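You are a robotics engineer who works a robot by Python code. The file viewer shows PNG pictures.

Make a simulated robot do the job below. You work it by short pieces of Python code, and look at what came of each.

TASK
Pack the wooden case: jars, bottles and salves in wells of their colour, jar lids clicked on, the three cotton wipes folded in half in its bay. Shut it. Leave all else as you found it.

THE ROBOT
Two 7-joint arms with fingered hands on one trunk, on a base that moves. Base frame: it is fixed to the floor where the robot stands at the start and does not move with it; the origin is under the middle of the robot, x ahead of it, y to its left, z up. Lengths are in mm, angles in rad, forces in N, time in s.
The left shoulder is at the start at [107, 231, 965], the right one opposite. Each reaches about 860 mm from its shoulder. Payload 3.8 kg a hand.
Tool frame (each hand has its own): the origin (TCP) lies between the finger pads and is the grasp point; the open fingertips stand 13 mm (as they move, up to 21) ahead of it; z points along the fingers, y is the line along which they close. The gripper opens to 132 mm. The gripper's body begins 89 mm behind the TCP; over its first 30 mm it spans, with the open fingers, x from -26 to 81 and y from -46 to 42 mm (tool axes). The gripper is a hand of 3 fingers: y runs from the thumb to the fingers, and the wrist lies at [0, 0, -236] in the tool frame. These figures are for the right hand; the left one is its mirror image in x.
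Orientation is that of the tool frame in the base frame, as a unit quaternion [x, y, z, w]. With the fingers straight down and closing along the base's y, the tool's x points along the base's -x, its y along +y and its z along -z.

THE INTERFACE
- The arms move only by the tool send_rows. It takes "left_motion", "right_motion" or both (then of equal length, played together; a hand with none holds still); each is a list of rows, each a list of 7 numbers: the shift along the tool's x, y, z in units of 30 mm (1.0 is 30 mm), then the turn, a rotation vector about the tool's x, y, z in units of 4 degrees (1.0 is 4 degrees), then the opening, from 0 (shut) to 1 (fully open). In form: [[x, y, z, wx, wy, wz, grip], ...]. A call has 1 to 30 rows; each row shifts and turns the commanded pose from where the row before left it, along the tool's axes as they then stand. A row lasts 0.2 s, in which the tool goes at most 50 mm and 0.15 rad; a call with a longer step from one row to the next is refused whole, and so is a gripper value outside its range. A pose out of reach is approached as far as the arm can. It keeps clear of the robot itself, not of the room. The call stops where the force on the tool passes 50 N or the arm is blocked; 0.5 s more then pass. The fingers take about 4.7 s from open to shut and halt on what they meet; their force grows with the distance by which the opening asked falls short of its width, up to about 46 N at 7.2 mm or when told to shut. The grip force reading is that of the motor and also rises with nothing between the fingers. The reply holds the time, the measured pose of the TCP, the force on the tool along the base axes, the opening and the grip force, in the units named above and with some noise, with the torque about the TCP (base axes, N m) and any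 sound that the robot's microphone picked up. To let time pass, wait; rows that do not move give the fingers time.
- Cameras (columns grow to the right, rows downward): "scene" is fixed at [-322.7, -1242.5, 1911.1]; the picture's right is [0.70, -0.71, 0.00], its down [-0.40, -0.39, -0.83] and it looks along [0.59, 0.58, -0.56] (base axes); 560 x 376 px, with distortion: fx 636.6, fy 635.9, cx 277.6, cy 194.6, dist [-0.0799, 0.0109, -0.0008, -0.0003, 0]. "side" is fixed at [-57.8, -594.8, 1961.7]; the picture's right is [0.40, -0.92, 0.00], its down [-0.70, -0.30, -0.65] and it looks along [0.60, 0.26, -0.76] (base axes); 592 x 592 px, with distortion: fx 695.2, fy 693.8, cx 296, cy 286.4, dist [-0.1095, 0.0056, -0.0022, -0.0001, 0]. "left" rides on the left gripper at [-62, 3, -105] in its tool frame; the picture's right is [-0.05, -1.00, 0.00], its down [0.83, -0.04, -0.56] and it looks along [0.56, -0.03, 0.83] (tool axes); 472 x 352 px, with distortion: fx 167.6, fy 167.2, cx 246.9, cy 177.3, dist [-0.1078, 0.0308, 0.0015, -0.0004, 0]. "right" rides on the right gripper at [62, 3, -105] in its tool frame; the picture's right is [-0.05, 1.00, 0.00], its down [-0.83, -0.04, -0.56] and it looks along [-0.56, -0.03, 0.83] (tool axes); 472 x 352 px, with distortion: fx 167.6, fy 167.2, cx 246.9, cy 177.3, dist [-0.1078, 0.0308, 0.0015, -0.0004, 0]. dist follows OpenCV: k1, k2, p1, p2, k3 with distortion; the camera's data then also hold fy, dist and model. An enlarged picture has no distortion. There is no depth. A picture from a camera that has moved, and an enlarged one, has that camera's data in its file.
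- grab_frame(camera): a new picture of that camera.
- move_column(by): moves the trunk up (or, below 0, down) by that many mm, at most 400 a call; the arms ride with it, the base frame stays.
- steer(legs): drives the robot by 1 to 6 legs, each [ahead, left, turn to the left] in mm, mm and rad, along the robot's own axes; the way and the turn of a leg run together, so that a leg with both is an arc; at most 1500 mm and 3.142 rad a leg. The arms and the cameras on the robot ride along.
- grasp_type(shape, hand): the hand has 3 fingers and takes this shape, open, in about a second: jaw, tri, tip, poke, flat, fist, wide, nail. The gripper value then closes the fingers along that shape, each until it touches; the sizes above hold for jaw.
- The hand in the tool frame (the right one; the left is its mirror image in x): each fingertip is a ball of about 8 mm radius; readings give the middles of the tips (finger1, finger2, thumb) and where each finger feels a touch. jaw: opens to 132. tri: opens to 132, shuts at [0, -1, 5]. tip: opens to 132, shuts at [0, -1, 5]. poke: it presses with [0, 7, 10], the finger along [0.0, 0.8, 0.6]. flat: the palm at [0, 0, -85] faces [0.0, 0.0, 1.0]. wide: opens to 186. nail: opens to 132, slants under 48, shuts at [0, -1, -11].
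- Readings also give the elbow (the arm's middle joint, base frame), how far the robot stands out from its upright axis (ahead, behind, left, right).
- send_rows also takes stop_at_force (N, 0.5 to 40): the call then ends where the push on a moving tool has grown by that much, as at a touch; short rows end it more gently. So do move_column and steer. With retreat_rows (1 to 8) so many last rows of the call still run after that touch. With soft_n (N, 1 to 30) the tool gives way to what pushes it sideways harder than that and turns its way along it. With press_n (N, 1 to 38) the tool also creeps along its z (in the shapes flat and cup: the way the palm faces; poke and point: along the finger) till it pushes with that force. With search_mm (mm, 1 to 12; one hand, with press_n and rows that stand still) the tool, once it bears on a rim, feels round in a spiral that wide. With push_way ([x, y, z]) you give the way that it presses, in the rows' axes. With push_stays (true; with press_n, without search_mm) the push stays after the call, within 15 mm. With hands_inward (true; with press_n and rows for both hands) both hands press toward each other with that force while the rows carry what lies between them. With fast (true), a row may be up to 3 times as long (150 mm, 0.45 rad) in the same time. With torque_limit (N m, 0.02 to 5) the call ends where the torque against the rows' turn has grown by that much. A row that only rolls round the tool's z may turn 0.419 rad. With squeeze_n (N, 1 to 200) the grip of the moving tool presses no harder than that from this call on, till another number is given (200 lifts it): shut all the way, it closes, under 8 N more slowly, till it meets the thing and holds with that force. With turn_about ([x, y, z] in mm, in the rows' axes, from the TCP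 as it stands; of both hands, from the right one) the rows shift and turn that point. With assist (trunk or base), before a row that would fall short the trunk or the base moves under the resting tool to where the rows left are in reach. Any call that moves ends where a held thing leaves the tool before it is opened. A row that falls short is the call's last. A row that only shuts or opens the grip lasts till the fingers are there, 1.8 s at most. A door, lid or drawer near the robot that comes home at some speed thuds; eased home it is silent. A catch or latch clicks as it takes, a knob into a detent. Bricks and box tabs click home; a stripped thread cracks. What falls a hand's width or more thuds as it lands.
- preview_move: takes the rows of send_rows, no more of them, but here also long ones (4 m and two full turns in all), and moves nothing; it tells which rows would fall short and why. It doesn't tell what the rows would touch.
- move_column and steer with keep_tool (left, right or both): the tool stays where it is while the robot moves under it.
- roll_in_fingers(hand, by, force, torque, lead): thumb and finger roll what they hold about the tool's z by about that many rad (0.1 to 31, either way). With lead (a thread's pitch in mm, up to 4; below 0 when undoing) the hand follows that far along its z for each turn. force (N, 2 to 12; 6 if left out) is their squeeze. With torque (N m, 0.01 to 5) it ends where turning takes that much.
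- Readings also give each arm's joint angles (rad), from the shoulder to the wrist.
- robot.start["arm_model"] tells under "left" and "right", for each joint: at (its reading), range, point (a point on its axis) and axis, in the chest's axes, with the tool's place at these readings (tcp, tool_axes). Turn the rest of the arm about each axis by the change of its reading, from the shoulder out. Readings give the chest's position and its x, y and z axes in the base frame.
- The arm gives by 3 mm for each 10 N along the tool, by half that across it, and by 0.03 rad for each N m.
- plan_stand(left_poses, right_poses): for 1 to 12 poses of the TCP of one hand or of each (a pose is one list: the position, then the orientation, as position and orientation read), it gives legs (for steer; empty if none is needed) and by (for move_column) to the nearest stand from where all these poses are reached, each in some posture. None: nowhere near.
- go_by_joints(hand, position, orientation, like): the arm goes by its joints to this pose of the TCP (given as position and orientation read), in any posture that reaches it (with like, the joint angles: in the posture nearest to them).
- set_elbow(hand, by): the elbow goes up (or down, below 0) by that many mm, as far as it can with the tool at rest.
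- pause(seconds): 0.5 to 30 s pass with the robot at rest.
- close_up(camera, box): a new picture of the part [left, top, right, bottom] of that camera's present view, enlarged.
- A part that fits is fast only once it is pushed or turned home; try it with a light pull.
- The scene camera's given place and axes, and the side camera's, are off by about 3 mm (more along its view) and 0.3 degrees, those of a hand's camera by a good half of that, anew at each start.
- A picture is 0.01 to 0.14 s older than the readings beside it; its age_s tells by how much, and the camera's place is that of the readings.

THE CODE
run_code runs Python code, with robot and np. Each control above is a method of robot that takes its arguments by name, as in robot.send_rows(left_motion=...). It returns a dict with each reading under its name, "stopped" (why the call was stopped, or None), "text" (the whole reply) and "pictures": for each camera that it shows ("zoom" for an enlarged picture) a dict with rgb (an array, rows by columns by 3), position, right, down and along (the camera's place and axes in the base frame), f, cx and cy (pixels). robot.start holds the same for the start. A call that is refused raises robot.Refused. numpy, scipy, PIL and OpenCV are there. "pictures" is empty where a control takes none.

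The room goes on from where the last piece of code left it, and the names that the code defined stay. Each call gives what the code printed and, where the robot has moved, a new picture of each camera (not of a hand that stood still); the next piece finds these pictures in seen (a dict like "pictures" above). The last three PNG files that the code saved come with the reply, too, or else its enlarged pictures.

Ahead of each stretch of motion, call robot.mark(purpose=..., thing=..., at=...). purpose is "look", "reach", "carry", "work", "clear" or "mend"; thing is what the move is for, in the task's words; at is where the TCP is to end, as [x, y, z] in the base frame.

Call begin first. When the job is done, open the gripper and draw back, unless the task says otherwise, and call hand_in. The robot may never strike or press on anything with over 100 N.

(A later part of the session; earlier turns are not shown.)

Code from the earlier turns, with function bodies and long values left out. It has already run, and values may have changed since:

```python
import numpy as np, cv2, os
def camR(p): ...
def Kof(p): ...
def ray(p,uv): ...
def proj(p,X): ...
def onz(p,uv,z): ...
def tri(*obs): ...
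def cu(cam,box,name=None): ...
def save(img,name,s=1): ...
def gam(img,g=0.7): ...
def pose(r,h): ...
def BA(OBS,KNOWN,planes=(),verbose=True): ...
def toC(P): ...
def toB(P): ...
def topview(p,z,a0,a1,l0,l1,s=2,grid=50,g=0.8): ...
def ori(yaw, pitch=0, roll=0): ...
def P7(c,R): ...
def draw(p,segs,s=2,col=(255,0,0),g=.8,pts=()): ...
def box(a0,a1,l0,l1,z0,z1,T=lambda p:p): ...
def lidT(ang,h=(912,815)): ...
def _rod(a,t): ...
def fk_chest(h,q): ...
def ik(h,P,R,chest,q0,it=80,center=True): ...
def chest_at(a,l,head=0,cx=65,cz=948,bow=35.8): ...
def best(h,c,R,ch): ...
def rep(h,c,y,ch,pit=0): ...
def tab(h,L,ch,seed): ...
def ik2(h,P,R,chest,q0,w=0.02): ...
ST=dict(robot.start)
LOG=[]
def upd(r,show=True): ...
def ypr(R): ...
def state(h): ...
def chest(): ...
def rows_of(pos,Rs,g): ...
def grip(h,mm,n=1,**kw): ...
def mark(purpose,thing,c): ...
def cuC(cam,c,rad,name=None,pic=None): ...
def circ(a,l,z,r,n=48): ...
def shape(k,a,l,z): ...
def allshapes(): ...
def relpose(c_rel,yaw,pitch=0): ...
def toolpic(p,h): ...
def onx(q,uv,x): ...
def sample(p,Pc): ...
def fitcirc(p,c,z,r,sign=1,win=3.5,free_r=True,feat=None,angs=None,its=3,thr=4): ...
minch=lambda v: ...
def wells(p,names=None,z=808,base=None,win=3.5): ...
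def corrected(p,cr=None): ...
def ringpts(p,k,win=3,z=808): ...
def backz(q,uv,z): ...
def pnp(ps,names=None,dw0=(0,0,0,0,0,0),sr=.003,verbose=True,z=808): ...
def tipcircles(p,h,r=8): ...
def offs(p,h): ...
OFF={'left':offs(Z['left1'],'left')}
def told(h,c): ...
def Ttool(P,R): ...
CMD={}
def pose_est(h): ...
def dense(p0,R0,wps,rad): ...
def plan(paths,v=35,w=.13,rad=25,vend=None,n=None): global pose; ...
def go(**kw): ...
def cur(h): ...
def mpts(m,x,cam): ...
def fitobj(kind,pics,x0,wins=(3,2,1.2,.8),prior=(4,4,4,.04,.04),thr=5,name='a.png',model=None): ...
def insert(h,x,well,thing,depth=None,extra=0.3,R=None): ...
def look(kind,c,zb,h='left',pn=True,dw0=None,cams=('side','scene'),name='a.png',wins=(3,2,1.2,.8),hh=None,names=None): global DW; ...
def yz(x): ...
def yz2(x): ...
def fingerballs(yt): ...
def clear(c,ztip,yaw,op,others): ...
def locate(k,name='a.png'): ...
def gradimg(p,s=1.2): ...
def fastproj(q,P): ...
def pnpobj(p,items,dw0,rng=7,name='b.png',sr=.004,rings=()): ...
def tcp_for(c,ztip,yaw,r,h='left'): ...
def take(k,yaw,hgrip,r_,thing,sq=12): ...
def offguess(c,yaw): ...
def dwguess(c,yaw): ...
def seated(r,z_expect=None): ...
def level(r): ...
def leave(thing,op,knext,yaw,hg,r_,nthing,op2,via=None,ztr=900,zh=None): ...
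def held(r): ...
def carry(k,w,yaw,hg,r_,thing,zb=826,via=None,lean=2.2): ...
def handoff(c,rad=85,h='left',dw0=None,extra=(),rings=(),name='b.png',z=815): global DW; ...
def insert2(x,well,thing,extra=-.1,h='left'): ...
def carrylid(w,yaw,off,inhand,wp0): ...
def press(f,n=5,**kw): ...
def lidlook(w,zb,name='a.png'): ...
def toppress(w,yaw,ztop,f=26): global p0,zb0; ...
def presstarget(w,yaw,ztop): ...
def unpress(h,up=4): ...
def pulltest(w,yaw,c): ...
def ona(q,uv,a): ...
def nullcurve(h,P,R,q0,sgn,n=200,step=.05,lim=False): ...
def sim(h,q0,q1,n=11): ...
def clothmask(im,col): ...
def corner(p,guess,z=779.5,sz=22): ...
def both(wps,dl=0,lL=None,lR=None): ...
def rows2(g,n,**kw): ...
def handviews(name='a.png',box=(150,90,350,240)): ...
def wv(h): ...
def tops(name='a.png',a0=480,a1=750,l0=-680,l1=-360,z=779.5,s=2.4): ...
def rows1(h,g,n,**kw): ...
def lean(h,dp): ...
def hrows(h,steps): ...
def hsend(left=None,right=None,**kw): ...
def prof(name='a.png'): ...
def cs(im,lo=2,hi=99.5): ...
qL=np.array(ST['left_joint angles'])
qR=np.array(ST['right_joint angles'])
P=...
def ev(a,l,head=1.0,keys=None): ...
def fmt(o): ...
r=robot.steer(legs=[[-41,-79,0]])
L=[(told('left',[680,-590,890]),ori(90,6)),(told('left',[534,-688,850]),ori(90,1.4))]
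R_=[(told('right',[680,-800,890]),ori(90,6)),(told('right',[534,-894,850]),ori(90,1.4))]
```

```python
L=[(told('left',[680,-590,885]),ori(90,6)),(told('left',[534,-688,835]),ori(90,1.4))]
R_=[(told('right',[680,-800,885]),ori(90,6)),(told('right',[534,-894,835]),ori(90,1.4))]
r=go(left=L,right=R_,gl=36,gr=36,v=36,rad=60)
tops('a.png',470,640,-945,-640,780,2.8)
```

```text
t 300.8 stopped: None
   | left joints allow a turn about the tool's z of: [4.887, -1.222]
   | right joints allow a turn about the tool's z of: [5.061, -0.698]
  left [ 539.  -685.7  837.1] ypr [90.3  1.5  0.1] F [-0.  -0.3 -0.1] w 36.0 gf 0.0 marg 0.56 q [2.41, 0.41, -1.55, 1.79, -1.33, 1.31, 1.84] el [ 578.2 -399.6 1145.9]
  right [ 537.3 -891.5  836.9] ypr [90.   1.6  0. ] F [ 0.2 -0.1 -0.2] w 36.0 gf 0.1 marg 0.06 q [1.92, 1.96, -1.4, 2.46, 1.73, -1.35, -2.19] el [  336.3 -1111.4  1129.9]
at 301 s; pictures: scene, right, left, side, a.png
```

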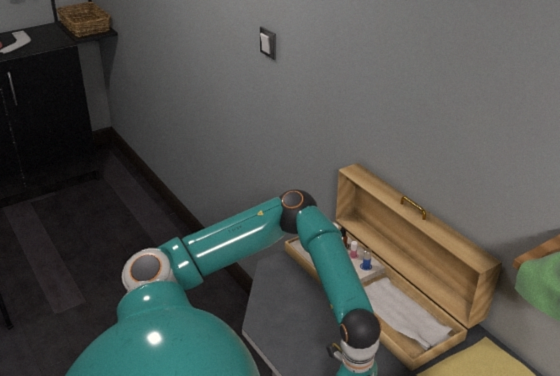

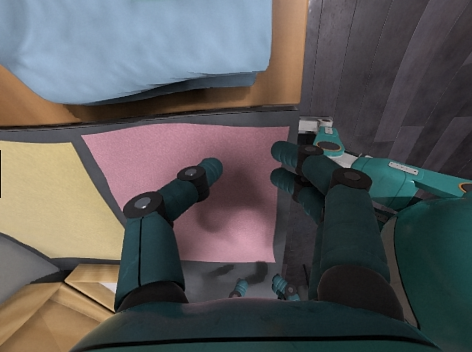

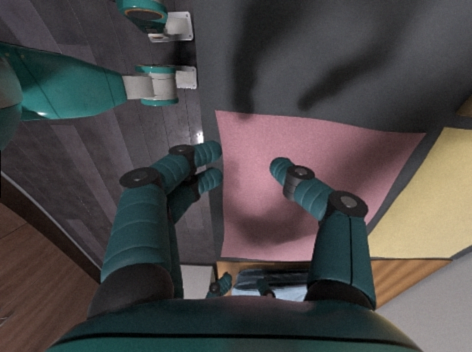

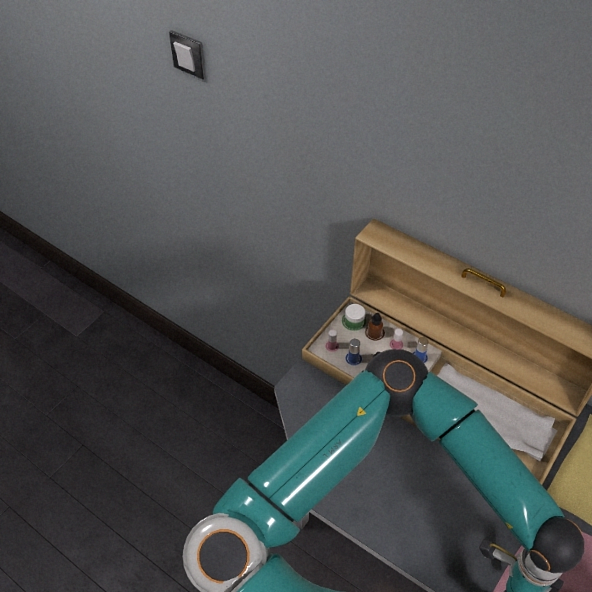

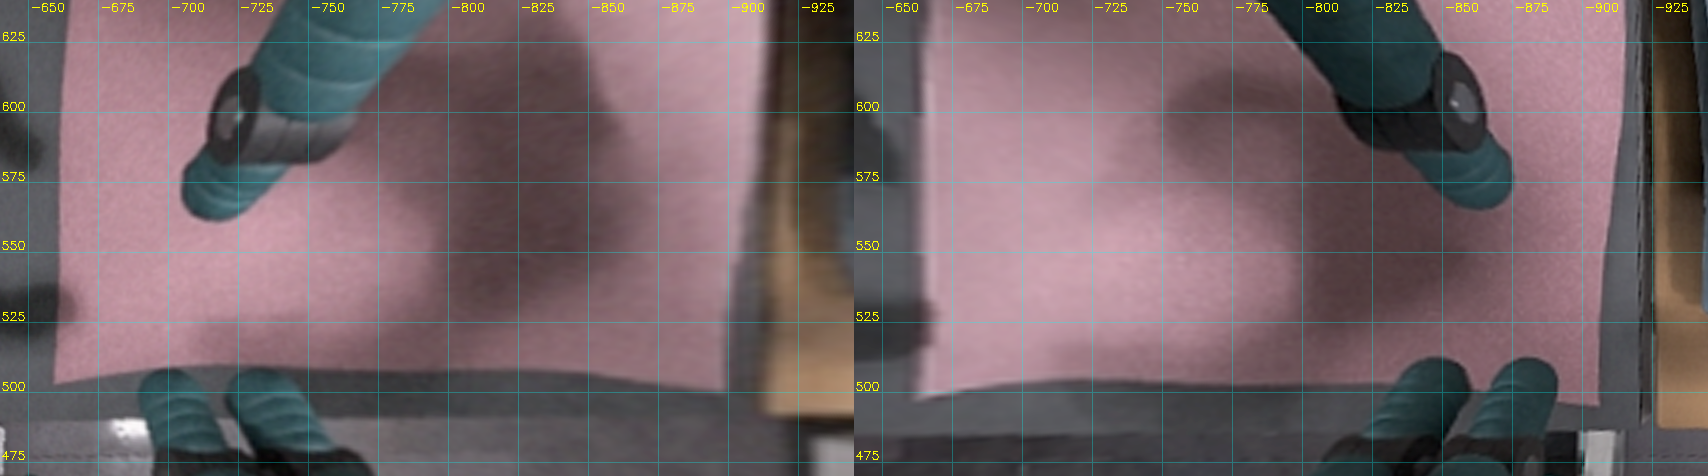

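```python
a_=cu('left',[200,240,330,310]);a_['cam']='left';a_['dw']=np.r_[OFF['left'],0,0,0]
b_=cu('right',[20,0,330,140]);b_['cam']='right';b_['dw']=np.r_[OFF['right'],0,0,0]
save(gam(a_['rgb'],.7),'a.png',2);save(gam(b_['rgb'],.7),'b.png',2)
```

```text
at 301 s; pictures: a.png, b.png
```

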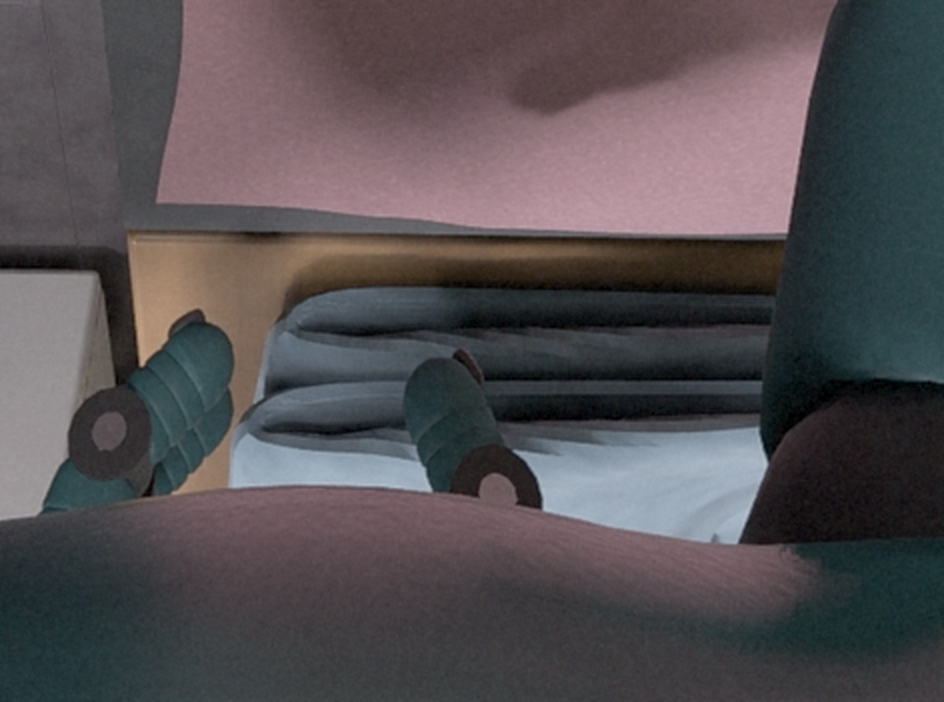

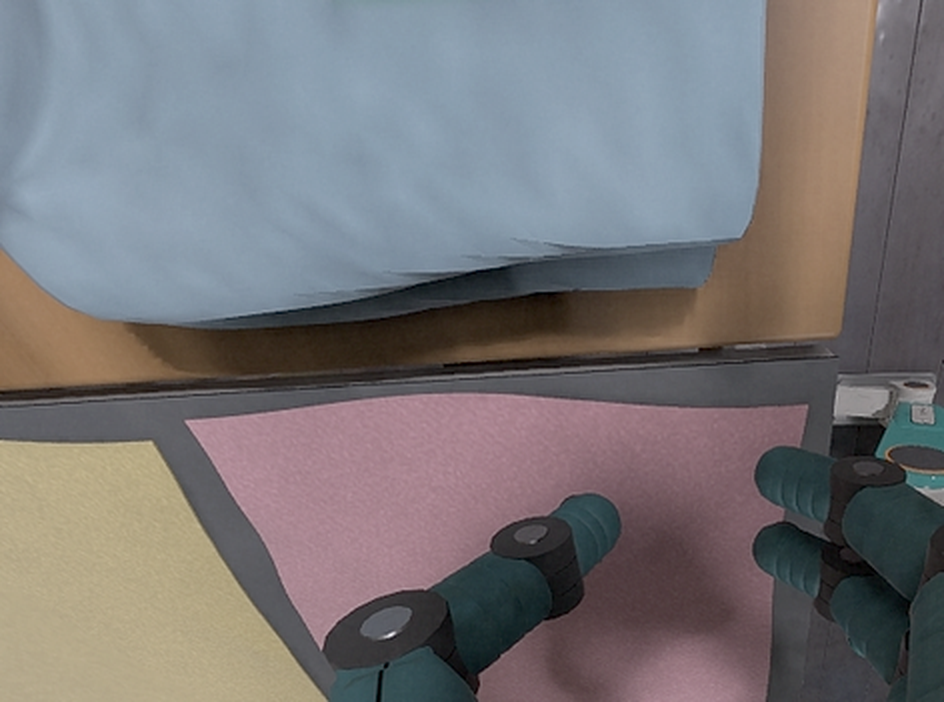

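```python
X,e=tri((corrected(a_),np.array([238,432])/2),(corrected(b_),np.array([745,237])/2));print('towel corner',toC(X),e)
assert toC(X)[2]<860
tl=told('left',[534.5,-683,0]);tl[2]=798
tr=told('right',[526.5,-882,0]);tr[2]=799
r=go(left=[(tl+[0,0,14],ori(91,1.4)),(tl,ori(91,1.4))],right=[(tr+[0,0,14],ori(89,1.4)),(tr,ori(89,1.4))],v=[16,9],rad=8,show=False)
r=rows2(36,4,press_n=6)
print(toC(ST['left_torque']*np.array(1000.)),toC(ST['right_torque']*np.array(1000.)))
handviews('c.png',(170,110,320,220))
```

```text
towel corner [ 521.2 -953.9  809.8] [2.2 2.2]
t 303.7 stopped: None
   | left joints allow a turn about the tool's z of: [4.887, -1.571]
   | right joints allow a turn about the tool's z of: [5.061, -0.873]
  left [ 539.5 -680.6  794.8] ypr [91.   1.3  0.2] F [0.7 0.5 6.6] w 35.9 gf 0.0 marg 0.62 q [2.35, 0.39, -1.61, 1.8, -1.4, 1.25, 1.87] el [ 584.5 -401.3 1122.2]
  right [ 528.9 -880.1  796.4] ypr [89.1  1.3 -0.2] F [-0.7 -1.2  6.8] w 36.6 gf 0.1 marg 0.02 q [1.83, 1.9, -1.45, 2.49, 1.59, -1.25, -2.08] el [  355.  -1110.4  1121. ]
[[-12.2, 24.7, 5.8], [12.1, 25.4, 4.9], [-0.7, -27.8, 4.4]] [[12.2, 25.4, 4.9], [-11.7, 25.2, 4.7], [0.0, -27.0, 3.4]]
[ 98.4 247.4 -30. ] [ 32.3 222.4  20. ]
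at 304 s; pictures: scene, right, left, side, c.png
```

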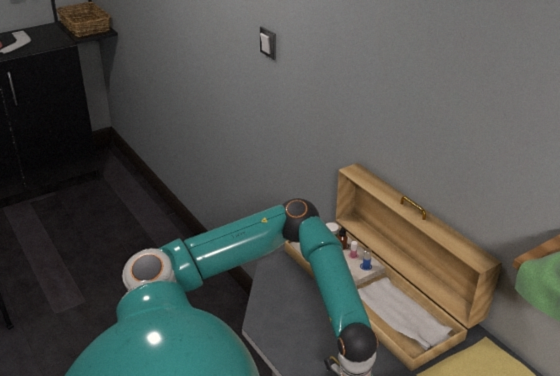

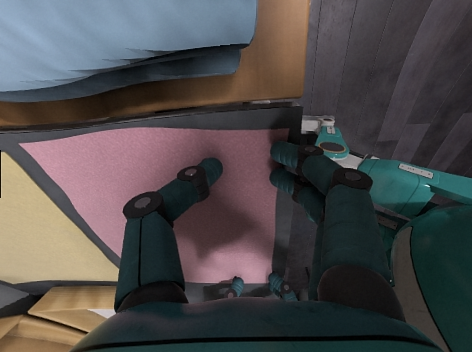

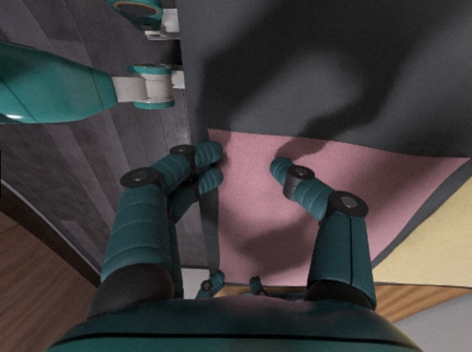

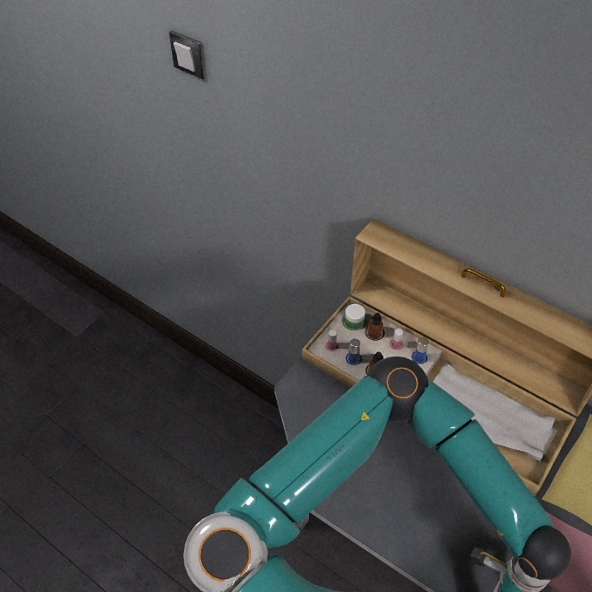

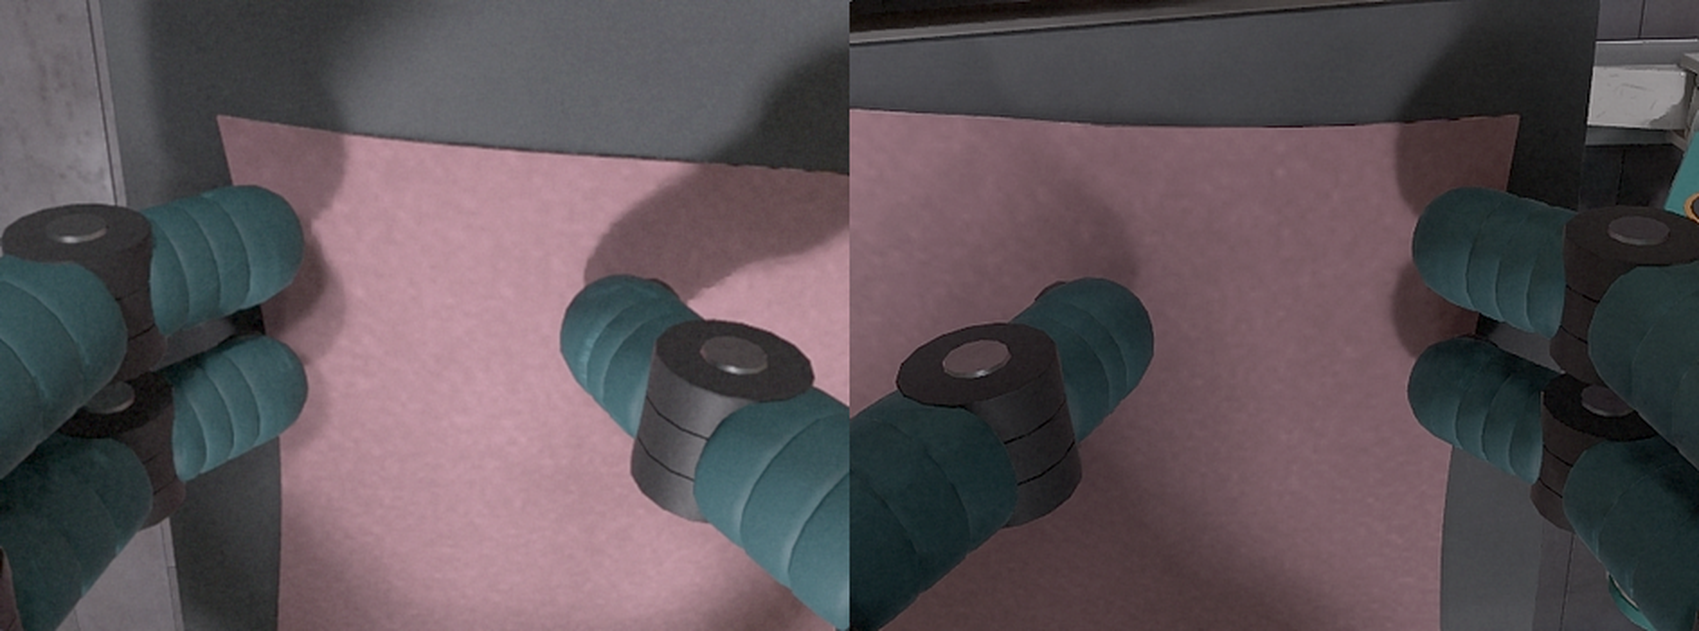

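```python
mark('work','pink cotton wipe',[530,-783,794])
r=rows2(0,2,press_n=6,squeeze_n=14)
handviews('c.png',(170,110,320,220))
```

```text
t 306.6 stopped: stopped in row 1 (left hand): the held thing left the tool; the commanded pose is now the measured one
   | left joints allow a turn about the tool's z of: [4.887, -1.571]
   | right joints allow a turn about the tool's z of: [5.061, -0.873]
   | stopped in row 1 (left hand): the held thing left the tool; the commanded pose is now the measured one
  left [ 539.6 -681.   794.6] ypr [90.8  1.4  0.1] F [-0.4  0.   4.5] w 0.0 gf 0.0 marg 0.62 q [2.35, 0.39, -1.61, 1.8, -1.41, 1.25, 1.87] el [ 584.7 -401.1 1121.1]
  right [ 528.7 -879.9  797.1] ypr [89.1  1.5 -0. ] F [-0.5 -0.6  0.7] w 0.0 gf 0.0 marg 0.01 q [1.83, 1.9, -1.44, 2.5, 1.59, -1.25, -2.08] el [  353.7 -1109.6  1121. ]
[[-12.7, 11.6, 5.4], [11.8, 8.1, 4.7], [-0.1, 0.1, 2.0]] [[12.9, 17.2, 5.4], [-11.8, 8.8, 5.1], [1.0, -1.7, 3.9]]
at 307 s; pictures: scene, right, left, side, c.png
```

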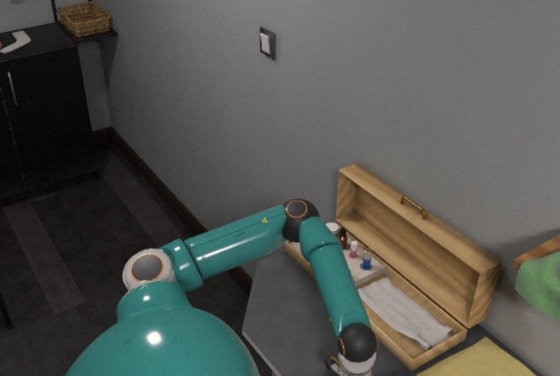

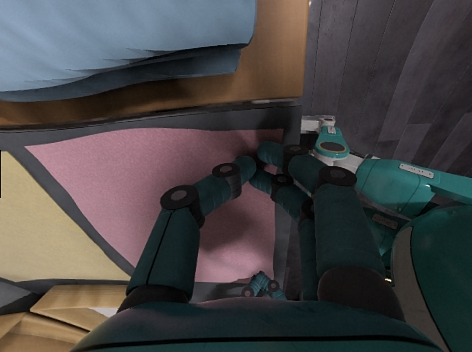

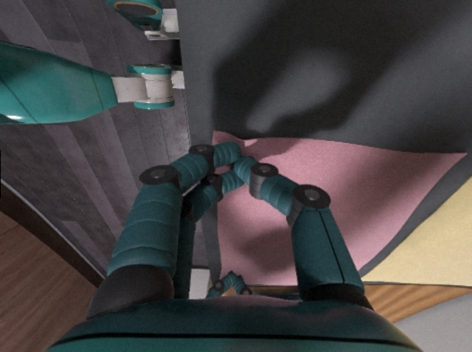

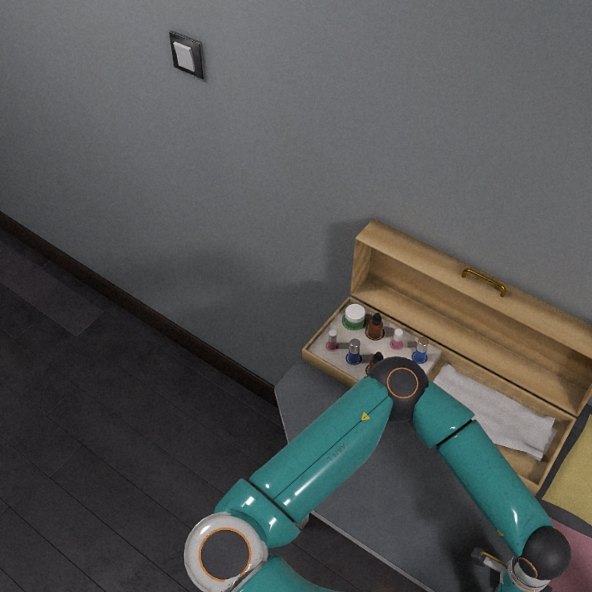

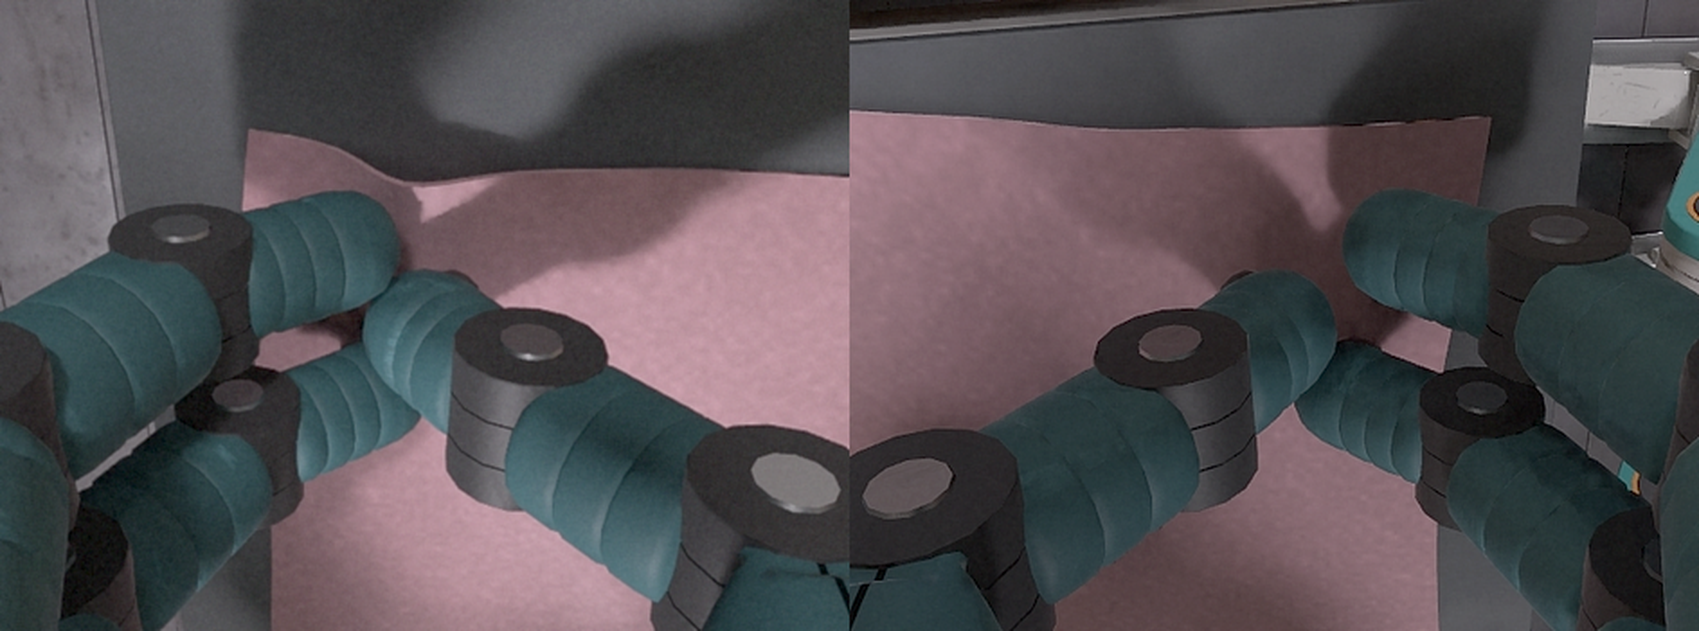

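```python
def pz(h,c,p): return [*map(float,toB(told(h,c))),*map(float,ori(90,p).as_quat())]
for p_ in(28,35):
    r=robot.plan_stand(left_poses=[pz('left',[478,-683,789],p_)],right_poses=[pz('right',[476,-882,789],p_)]);print(p_,r['text'])
qL=np.array(ST['left_joint angles']);qR=np.array(ST['right_joint angles'])
def evp(a,l,cx,cz,bow,poses,head=0.9):
    ch_=chest_at(a,l,head,cx=cx,cz=cz,bow=bow);o=[]
    for h,p,q0 in(('left',poses[0],qL),('right',poses[1],qR)):
        q,e,m,el=ik2(h,toB(p[:3]),ori(90,p[3]),ch_,q0);o.append((h,round(float(e),1),round(float(m),2),q.round(2).tolist(),toC(el).round().tolist()))
    return o
pp=((478,-683,789,32),(476,-882,789,32))
for a,cx,cz,bow in[(185,46.5,1041,29.7),(185,20,1170,21),(100,46.5,1041,29.7),(40,46.5,1041,29.7),(0,46.5,1041,29.7),(100,20,1170,21)]:
    print(a,cz,evp(a,-572,cx,cz,bow,pp))
cp,cR=chest();print('shoulder',toC(cR@fk_chest('right',qR)[2][1]+cp))
```

```text
28 legs: [[-75.0, 75.0, 0.0]]
by: 0.0
35 legs: [[0.0, 75.0, 0.0]]
by: 100.0
185 1041 [('left', 0.0, 0.41, [2.45, 0.08, -1.64, 2.1, -1.87, 1.55, 2.57], [545.0, -499.0, 1126.0]), ('right', 145.7, 0.0, [2.65, 2.57, -2.51, 2.51, 1.1, -1.01, -2.58], [175.0, -1105.0, 1008.0])]
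185 1170 [('left', 0.0, 0.37, [1.92, -0.03, -1.85, 1.9, -2.24, 1.55, 2.5], [530.0, -486.0, 1128.0]), ('right', 31.5, 0.0, [1.68, 1.46, -2.57, 2.51, -0.31, -1.08, -0.86], [421.0, -1084.0, 1196.0])]
100 1041 [('left', 0.0, 0.47, [2.49, 0.22, -1.77, 1.99, -1.88, 1.35, 2.37], [472.0, -461.0, 1151.0]), ('right', 59.7, 0.0, [0.09, 2.57, -0.22, 2.51, 0.35, -0.43, -0.89], [314.0, -992.0, 1258.0])]
40 1041 [('left', 0.0, 0.51, [2.46, 0.29, -1.81, 1.87, -1.9, 1.28, 2.2], [423.0, -438.0, 1146.0]), ('right', 0.7, 0.0, [0.39, 1.55, -0.0, 2.51, 0.91, -1.28, -1.99], [183.0, -1129.0, 1005.0])]
0 1041 [('left', 0.0, 0.61, [2.35, 0.33, -1.75, 1.77, -1.95, 1.31, 2.04], [396.0, -417.0, 1119.0]), ('right', 0.0, 0.11, [0.75, 1.66, -0.38, 2.4, 0.95, -1.16, -1.94], [178.0, -1121.0, 1040.0])]
100 1170 [('left', 0.0, 0.48, [2.0, 0.08, -1.89, 1.77, -2.21, 1.34, 2.34], [460.0, -461.0, 1158.0]), ('right', 0.0, 0.07, [1.5, 1.56, -2.03, 2.44, 0.12, -0.97, -1.23], [311.0, -1098.0, 1192.0])]
shoulder [ 281.2 -804.8 1040.4]
at 309 s; pictures: scene, side
```

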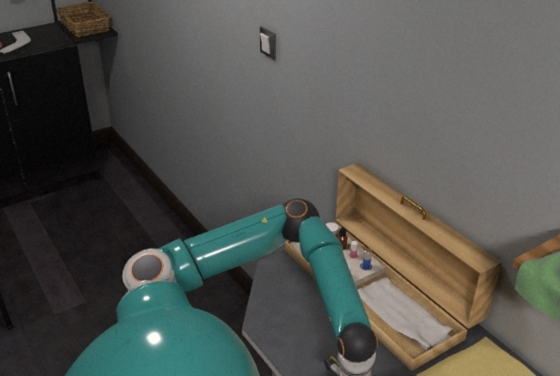

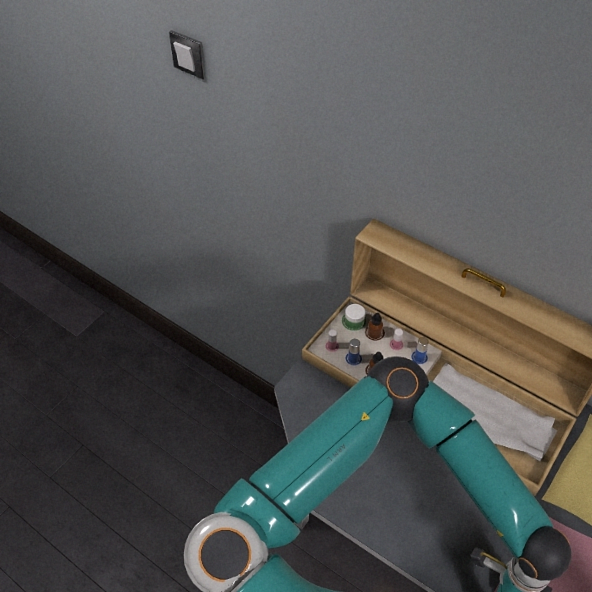

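```python
ims=[topview(wv(h),0,-900,500,-1700,100,.5,grid=200,g=.6) for h in('left','right')]
save(np.hstack(ims),'a.png')
print(ST['stands out'])
old=[(i,r['time_s']) for i,r in enumerate(LOG) if 'pictures' in r and 'right' in r['pictures']];print(len(old))
```

```text
[470.0, 280.0, 300.0, 620.0]
0
at 311 s; pictures: a.png
```

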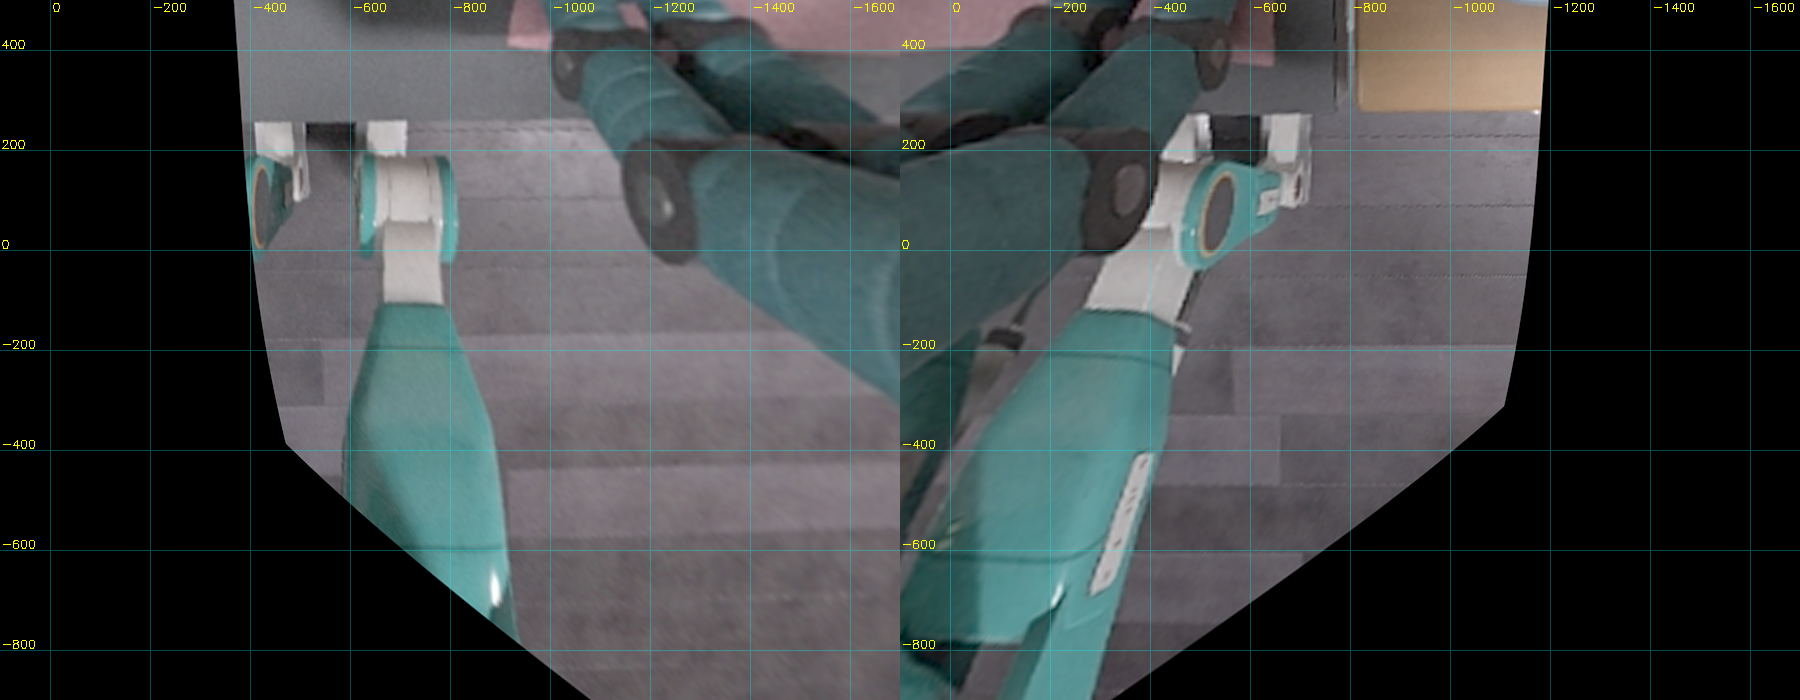

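```python
mark('mend','pink cotton wipe',[535,-783,815])
CMD.clear();pl,pr=cur('left'),cur('right')
L=[(pl+[2,0,14],None),(told('left',[542,-686,822]),ori(90,-7))]
R_=[(pr+[2,0,14],None),(told('right',[538,-880,822]),ori(90,-7))]
r=go(left=L,right=R_,gl=50,gr=50,gfrom=1,v=[9,12],rad=5,show=False)
r=robot.steer(legs=[[-200,3,0]],keep_tool='both');upd(r);CMD.clear()
print(toC([*ST['robot x, y, heading'][:2],0]),ST['robot x, y, heading'][2])
tops('a.png',450,620,-945,-640,780,2.8)
```

```text
t 317.1 stopped: None
  left [ 545.7 -685.8  821.9] ypr [89.7 -6.8 -0.2] F [-0.1 -0.   0.1] w 49.3 gf 0.0 marg 0.43 q [2.25, 0.15, -1.53, 0.61, -1.23, 1.58, 0.91] el [ 370.8 -466.4 1068.9]
  right [ 539.5 -880.1  823.7] ypr [89.5 -7.2  0.1] F [ 0.2 -0.3  0.6] w 50.3 gf 0.1 marg 0.42 q [1.94, 1.32, -1.38, 1.49, 1.78, -1.58, -2.52] el [  309.8 -1028.2  1079.9]
[ -18.2 -573.7    0. ] -0.205
at 317 s; pictures: scene, right, left, side, a.png
```

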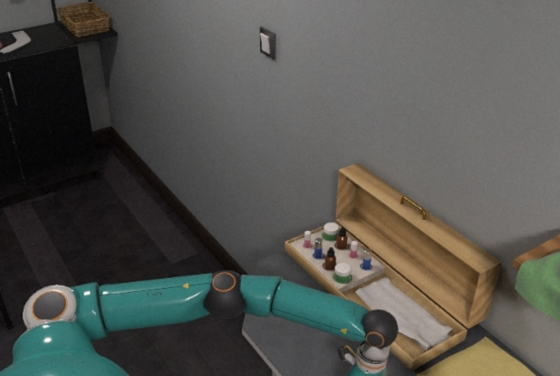

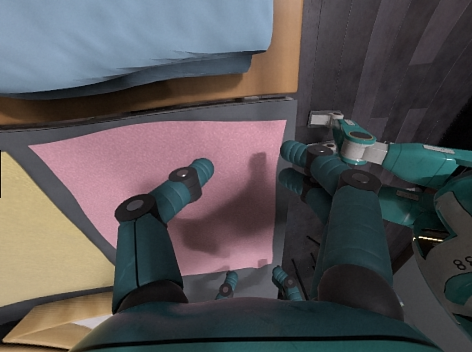

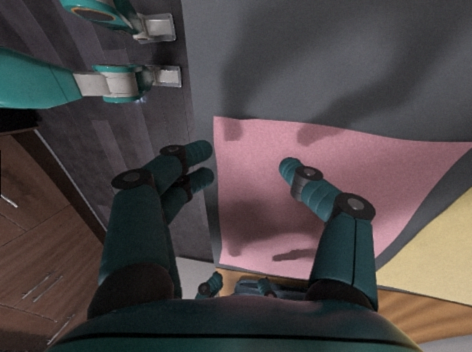

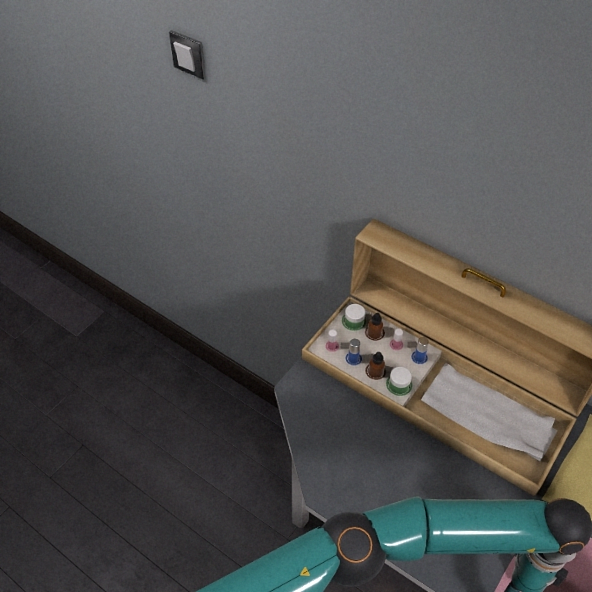

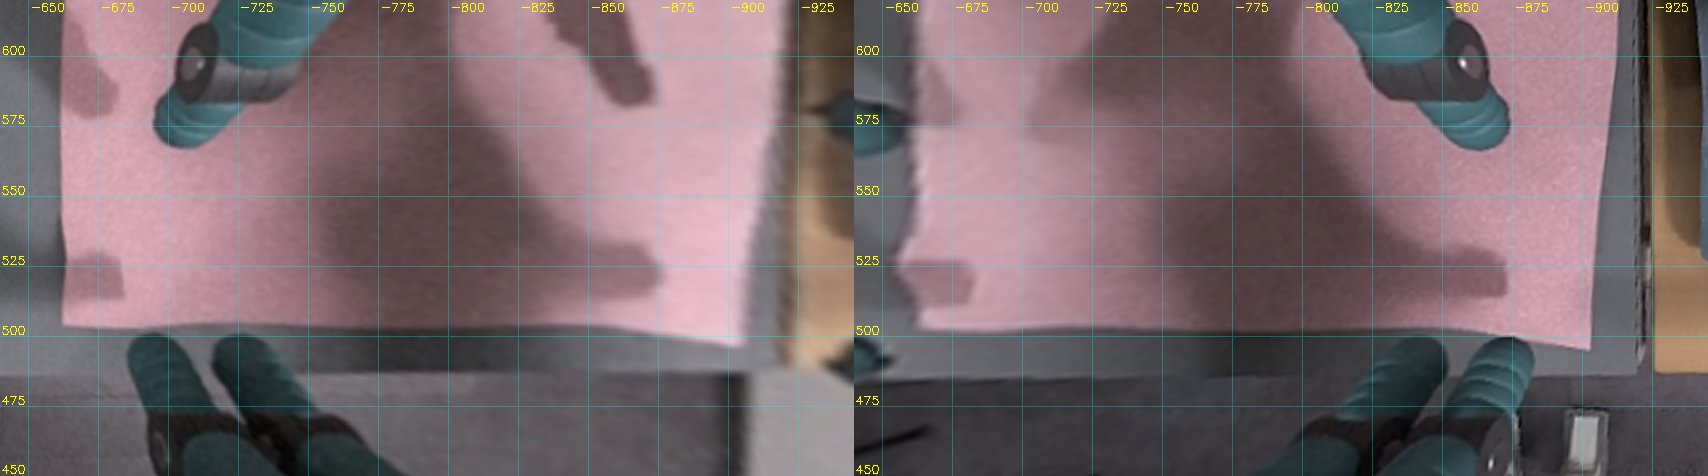

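```python
mark('work','pink cotton wipe',[474,-783,799])
tl=told('left',[517,-686,0]);tl[2]=802
tr=told('right',[512,-880,0]);tr[2]=803
r=go(left=[(tl+[0,0,7],ori(90,-7)),(tl,ori(90,-7))],right=[(tr+[0,0,7],ori(90,-7)),(tr,ori(90,-7))],v=[16,8],rad=6,show=False)
r=rows2(50,3,press_n=3)
pl,pr=cur('left'),cur('right')
r=go(left=[(pl+[-44,0,0],None)],right=[(pr+[-38,0,0],None)],v=9,press_n=3)
tops('a.png',440,600,-945,-640,780,2.8)
handviews('c.png',(150,90,350,240))
```

```text
t 319.2 stopped: None
   | left joints allow a turn about the tool's z of: [4.014, -1.92]
   | right joints allow a turn about the tool's z of: [5.411, -0.524]
  left [ 522.8 -684.6  803.6] ypr [90.2 -6.8 -0. ] F [ 0.6 -1.8  2.4] w 49.5 gf 0.1 marg 0.50 q [2.22, 0.23, -1.54, 0.84, -1.24, 1.51, 1.05] el [ 380.3 -440.6 1067.9]
  right [ 515. -878.  801.] ypr [90.2 -7.   0. ] F [ 0.5 -0.3  3.8] w 50.2 gf 0.0 marg 0.49 q [1.88, 1.37, -1.38, 1.62, 1.76, -1.52, -2.46] el [  296.5 -1042.3  1075.1]
     right_touch [None, None, [3.0, -37.3, 14.3]]
[[-12.0, 33.6, 4.8], [12.5, 33.1, 4.3], [-0.7, -33.9, 4.2]] [[11.7, 33.9, 4.2], [-12.4, 33.0, 4.8], [-0.7, -33.9, 4.3]]
t 321.1 stopped: None
   | left joints allow a turn about the tool's z of: [4.189, -2.269]
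   | right joints allow a turn about the tool's z of: [5.411, -0.524]
  left [ 478.8 -683.9  801.7] ypr [90.1 -7.   0.2] F [ 0.2 -1.   1.8] w 49.5 gf 0.1 marg 0.55 q [2.23, 0.32, -1.55, 1.13, -1.25, 1.45, 1.24] el [ 387.7 -414.3 1078. ]
     left_touch [None, None, [-4.6, -37.4, 14.1]]
  right [ 477.3 -878.   800.6] ypr [90.  -6.9  0.1] F [ 1.6 -0.2  2.8] w 51.5 gf 0.1 marg 0.51 q [1.85, 1.47, -1.36, 1.8, 1.76, -1.5, -2.39] el [  273.  -1060.8  1080. ]
     right_touch [None, None, [3.9, -39.1, 14.1]]
at 321 s; pictures: scene, right, left, side, a.png, c.png
```

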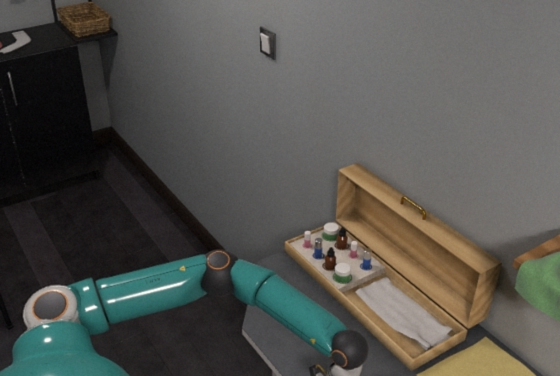

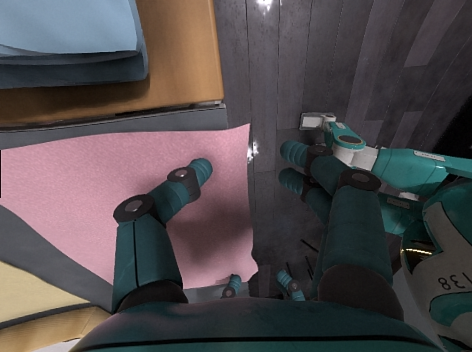

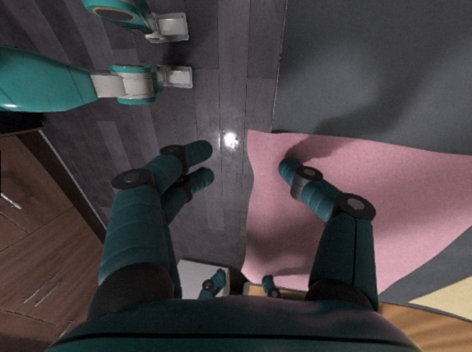

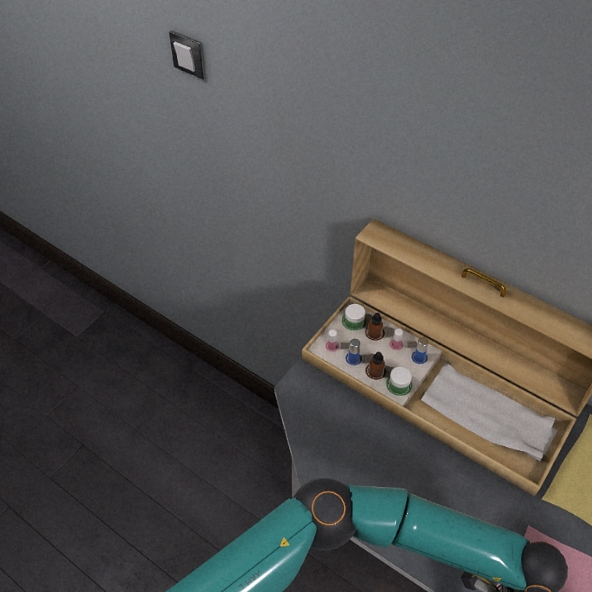

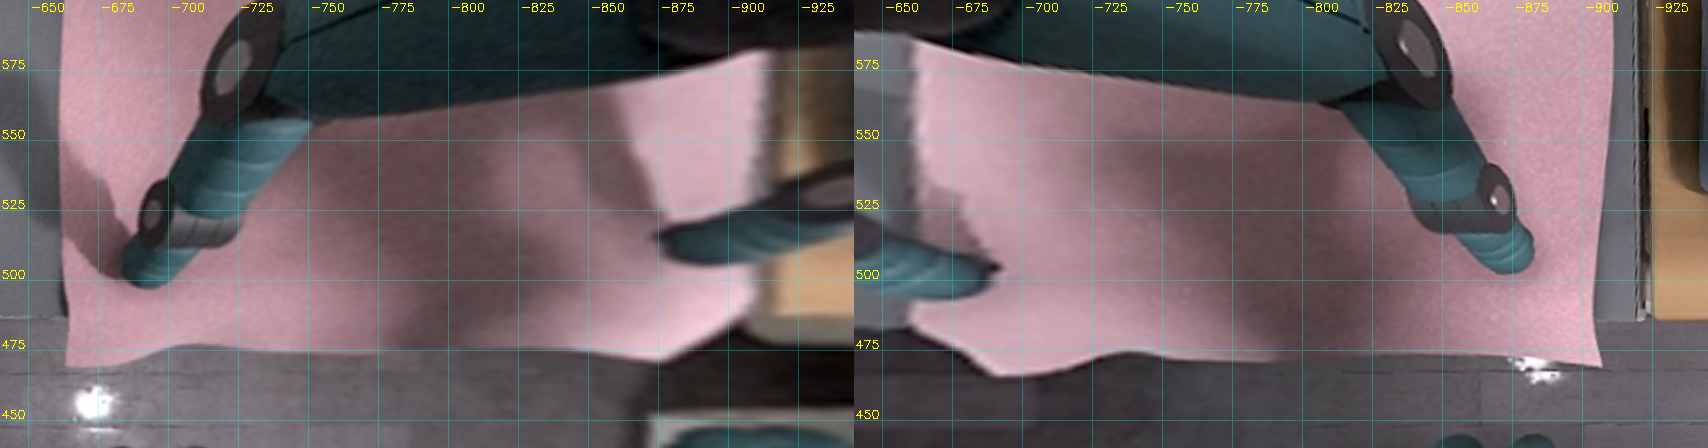

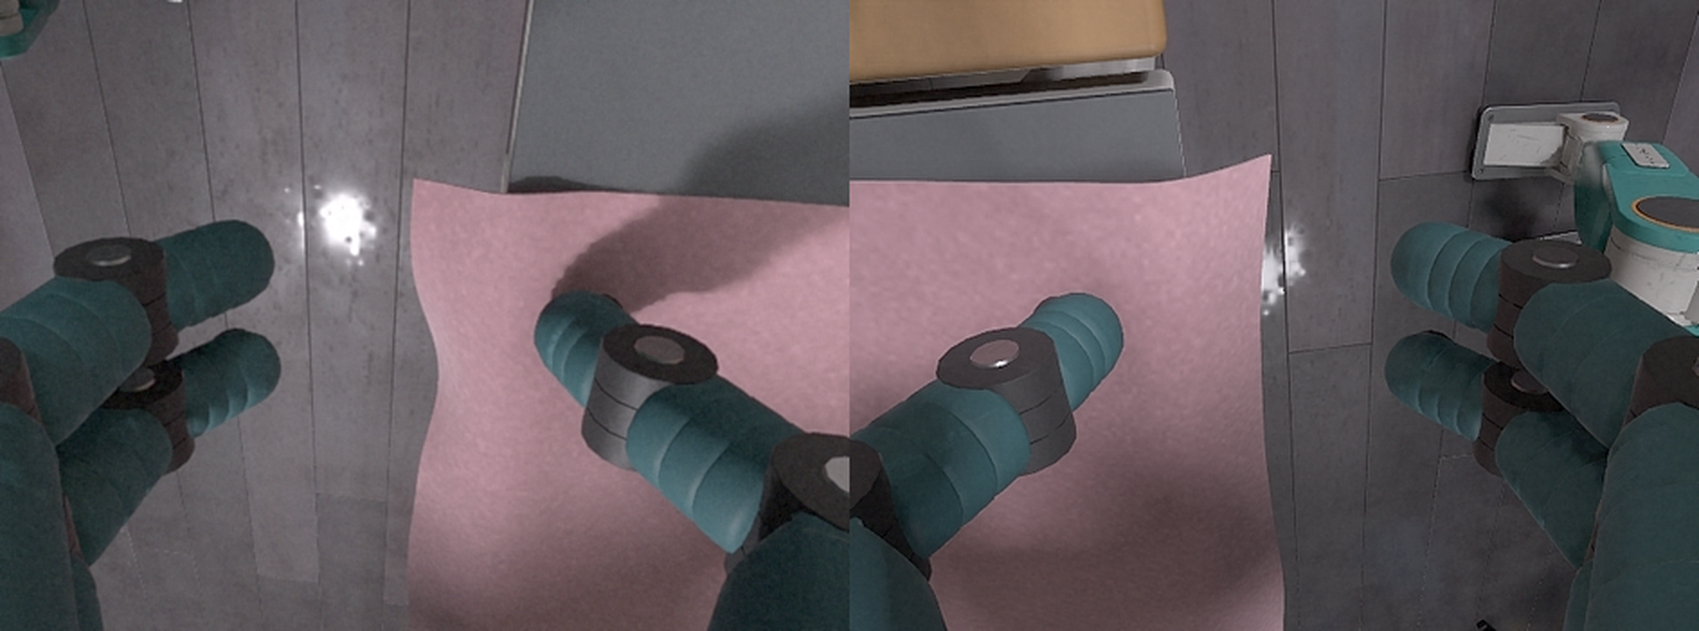

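```python
def hc(h,box):
    z=cu(h,box);z['cam']=h;z['dw']=np.r_[OFF[h],0,0,0];return z
fl=hc('left',[205,240,300,310]);fr=hc('right',[205,240,300,310])
nl=hc('left',[190,110,320,207]);nr=hc('right',[170,110,300,207])
save(np.vstack([np.hstack([gam(nl['rgb'],.7),gam(nr['rgb'],.7)]),np.hstack([gam(fr['rgb'],.6),gam(fl['rgb'],.6)])]),'a.png',1.8)
```

```text
at 321 s; pictures: a.png
```

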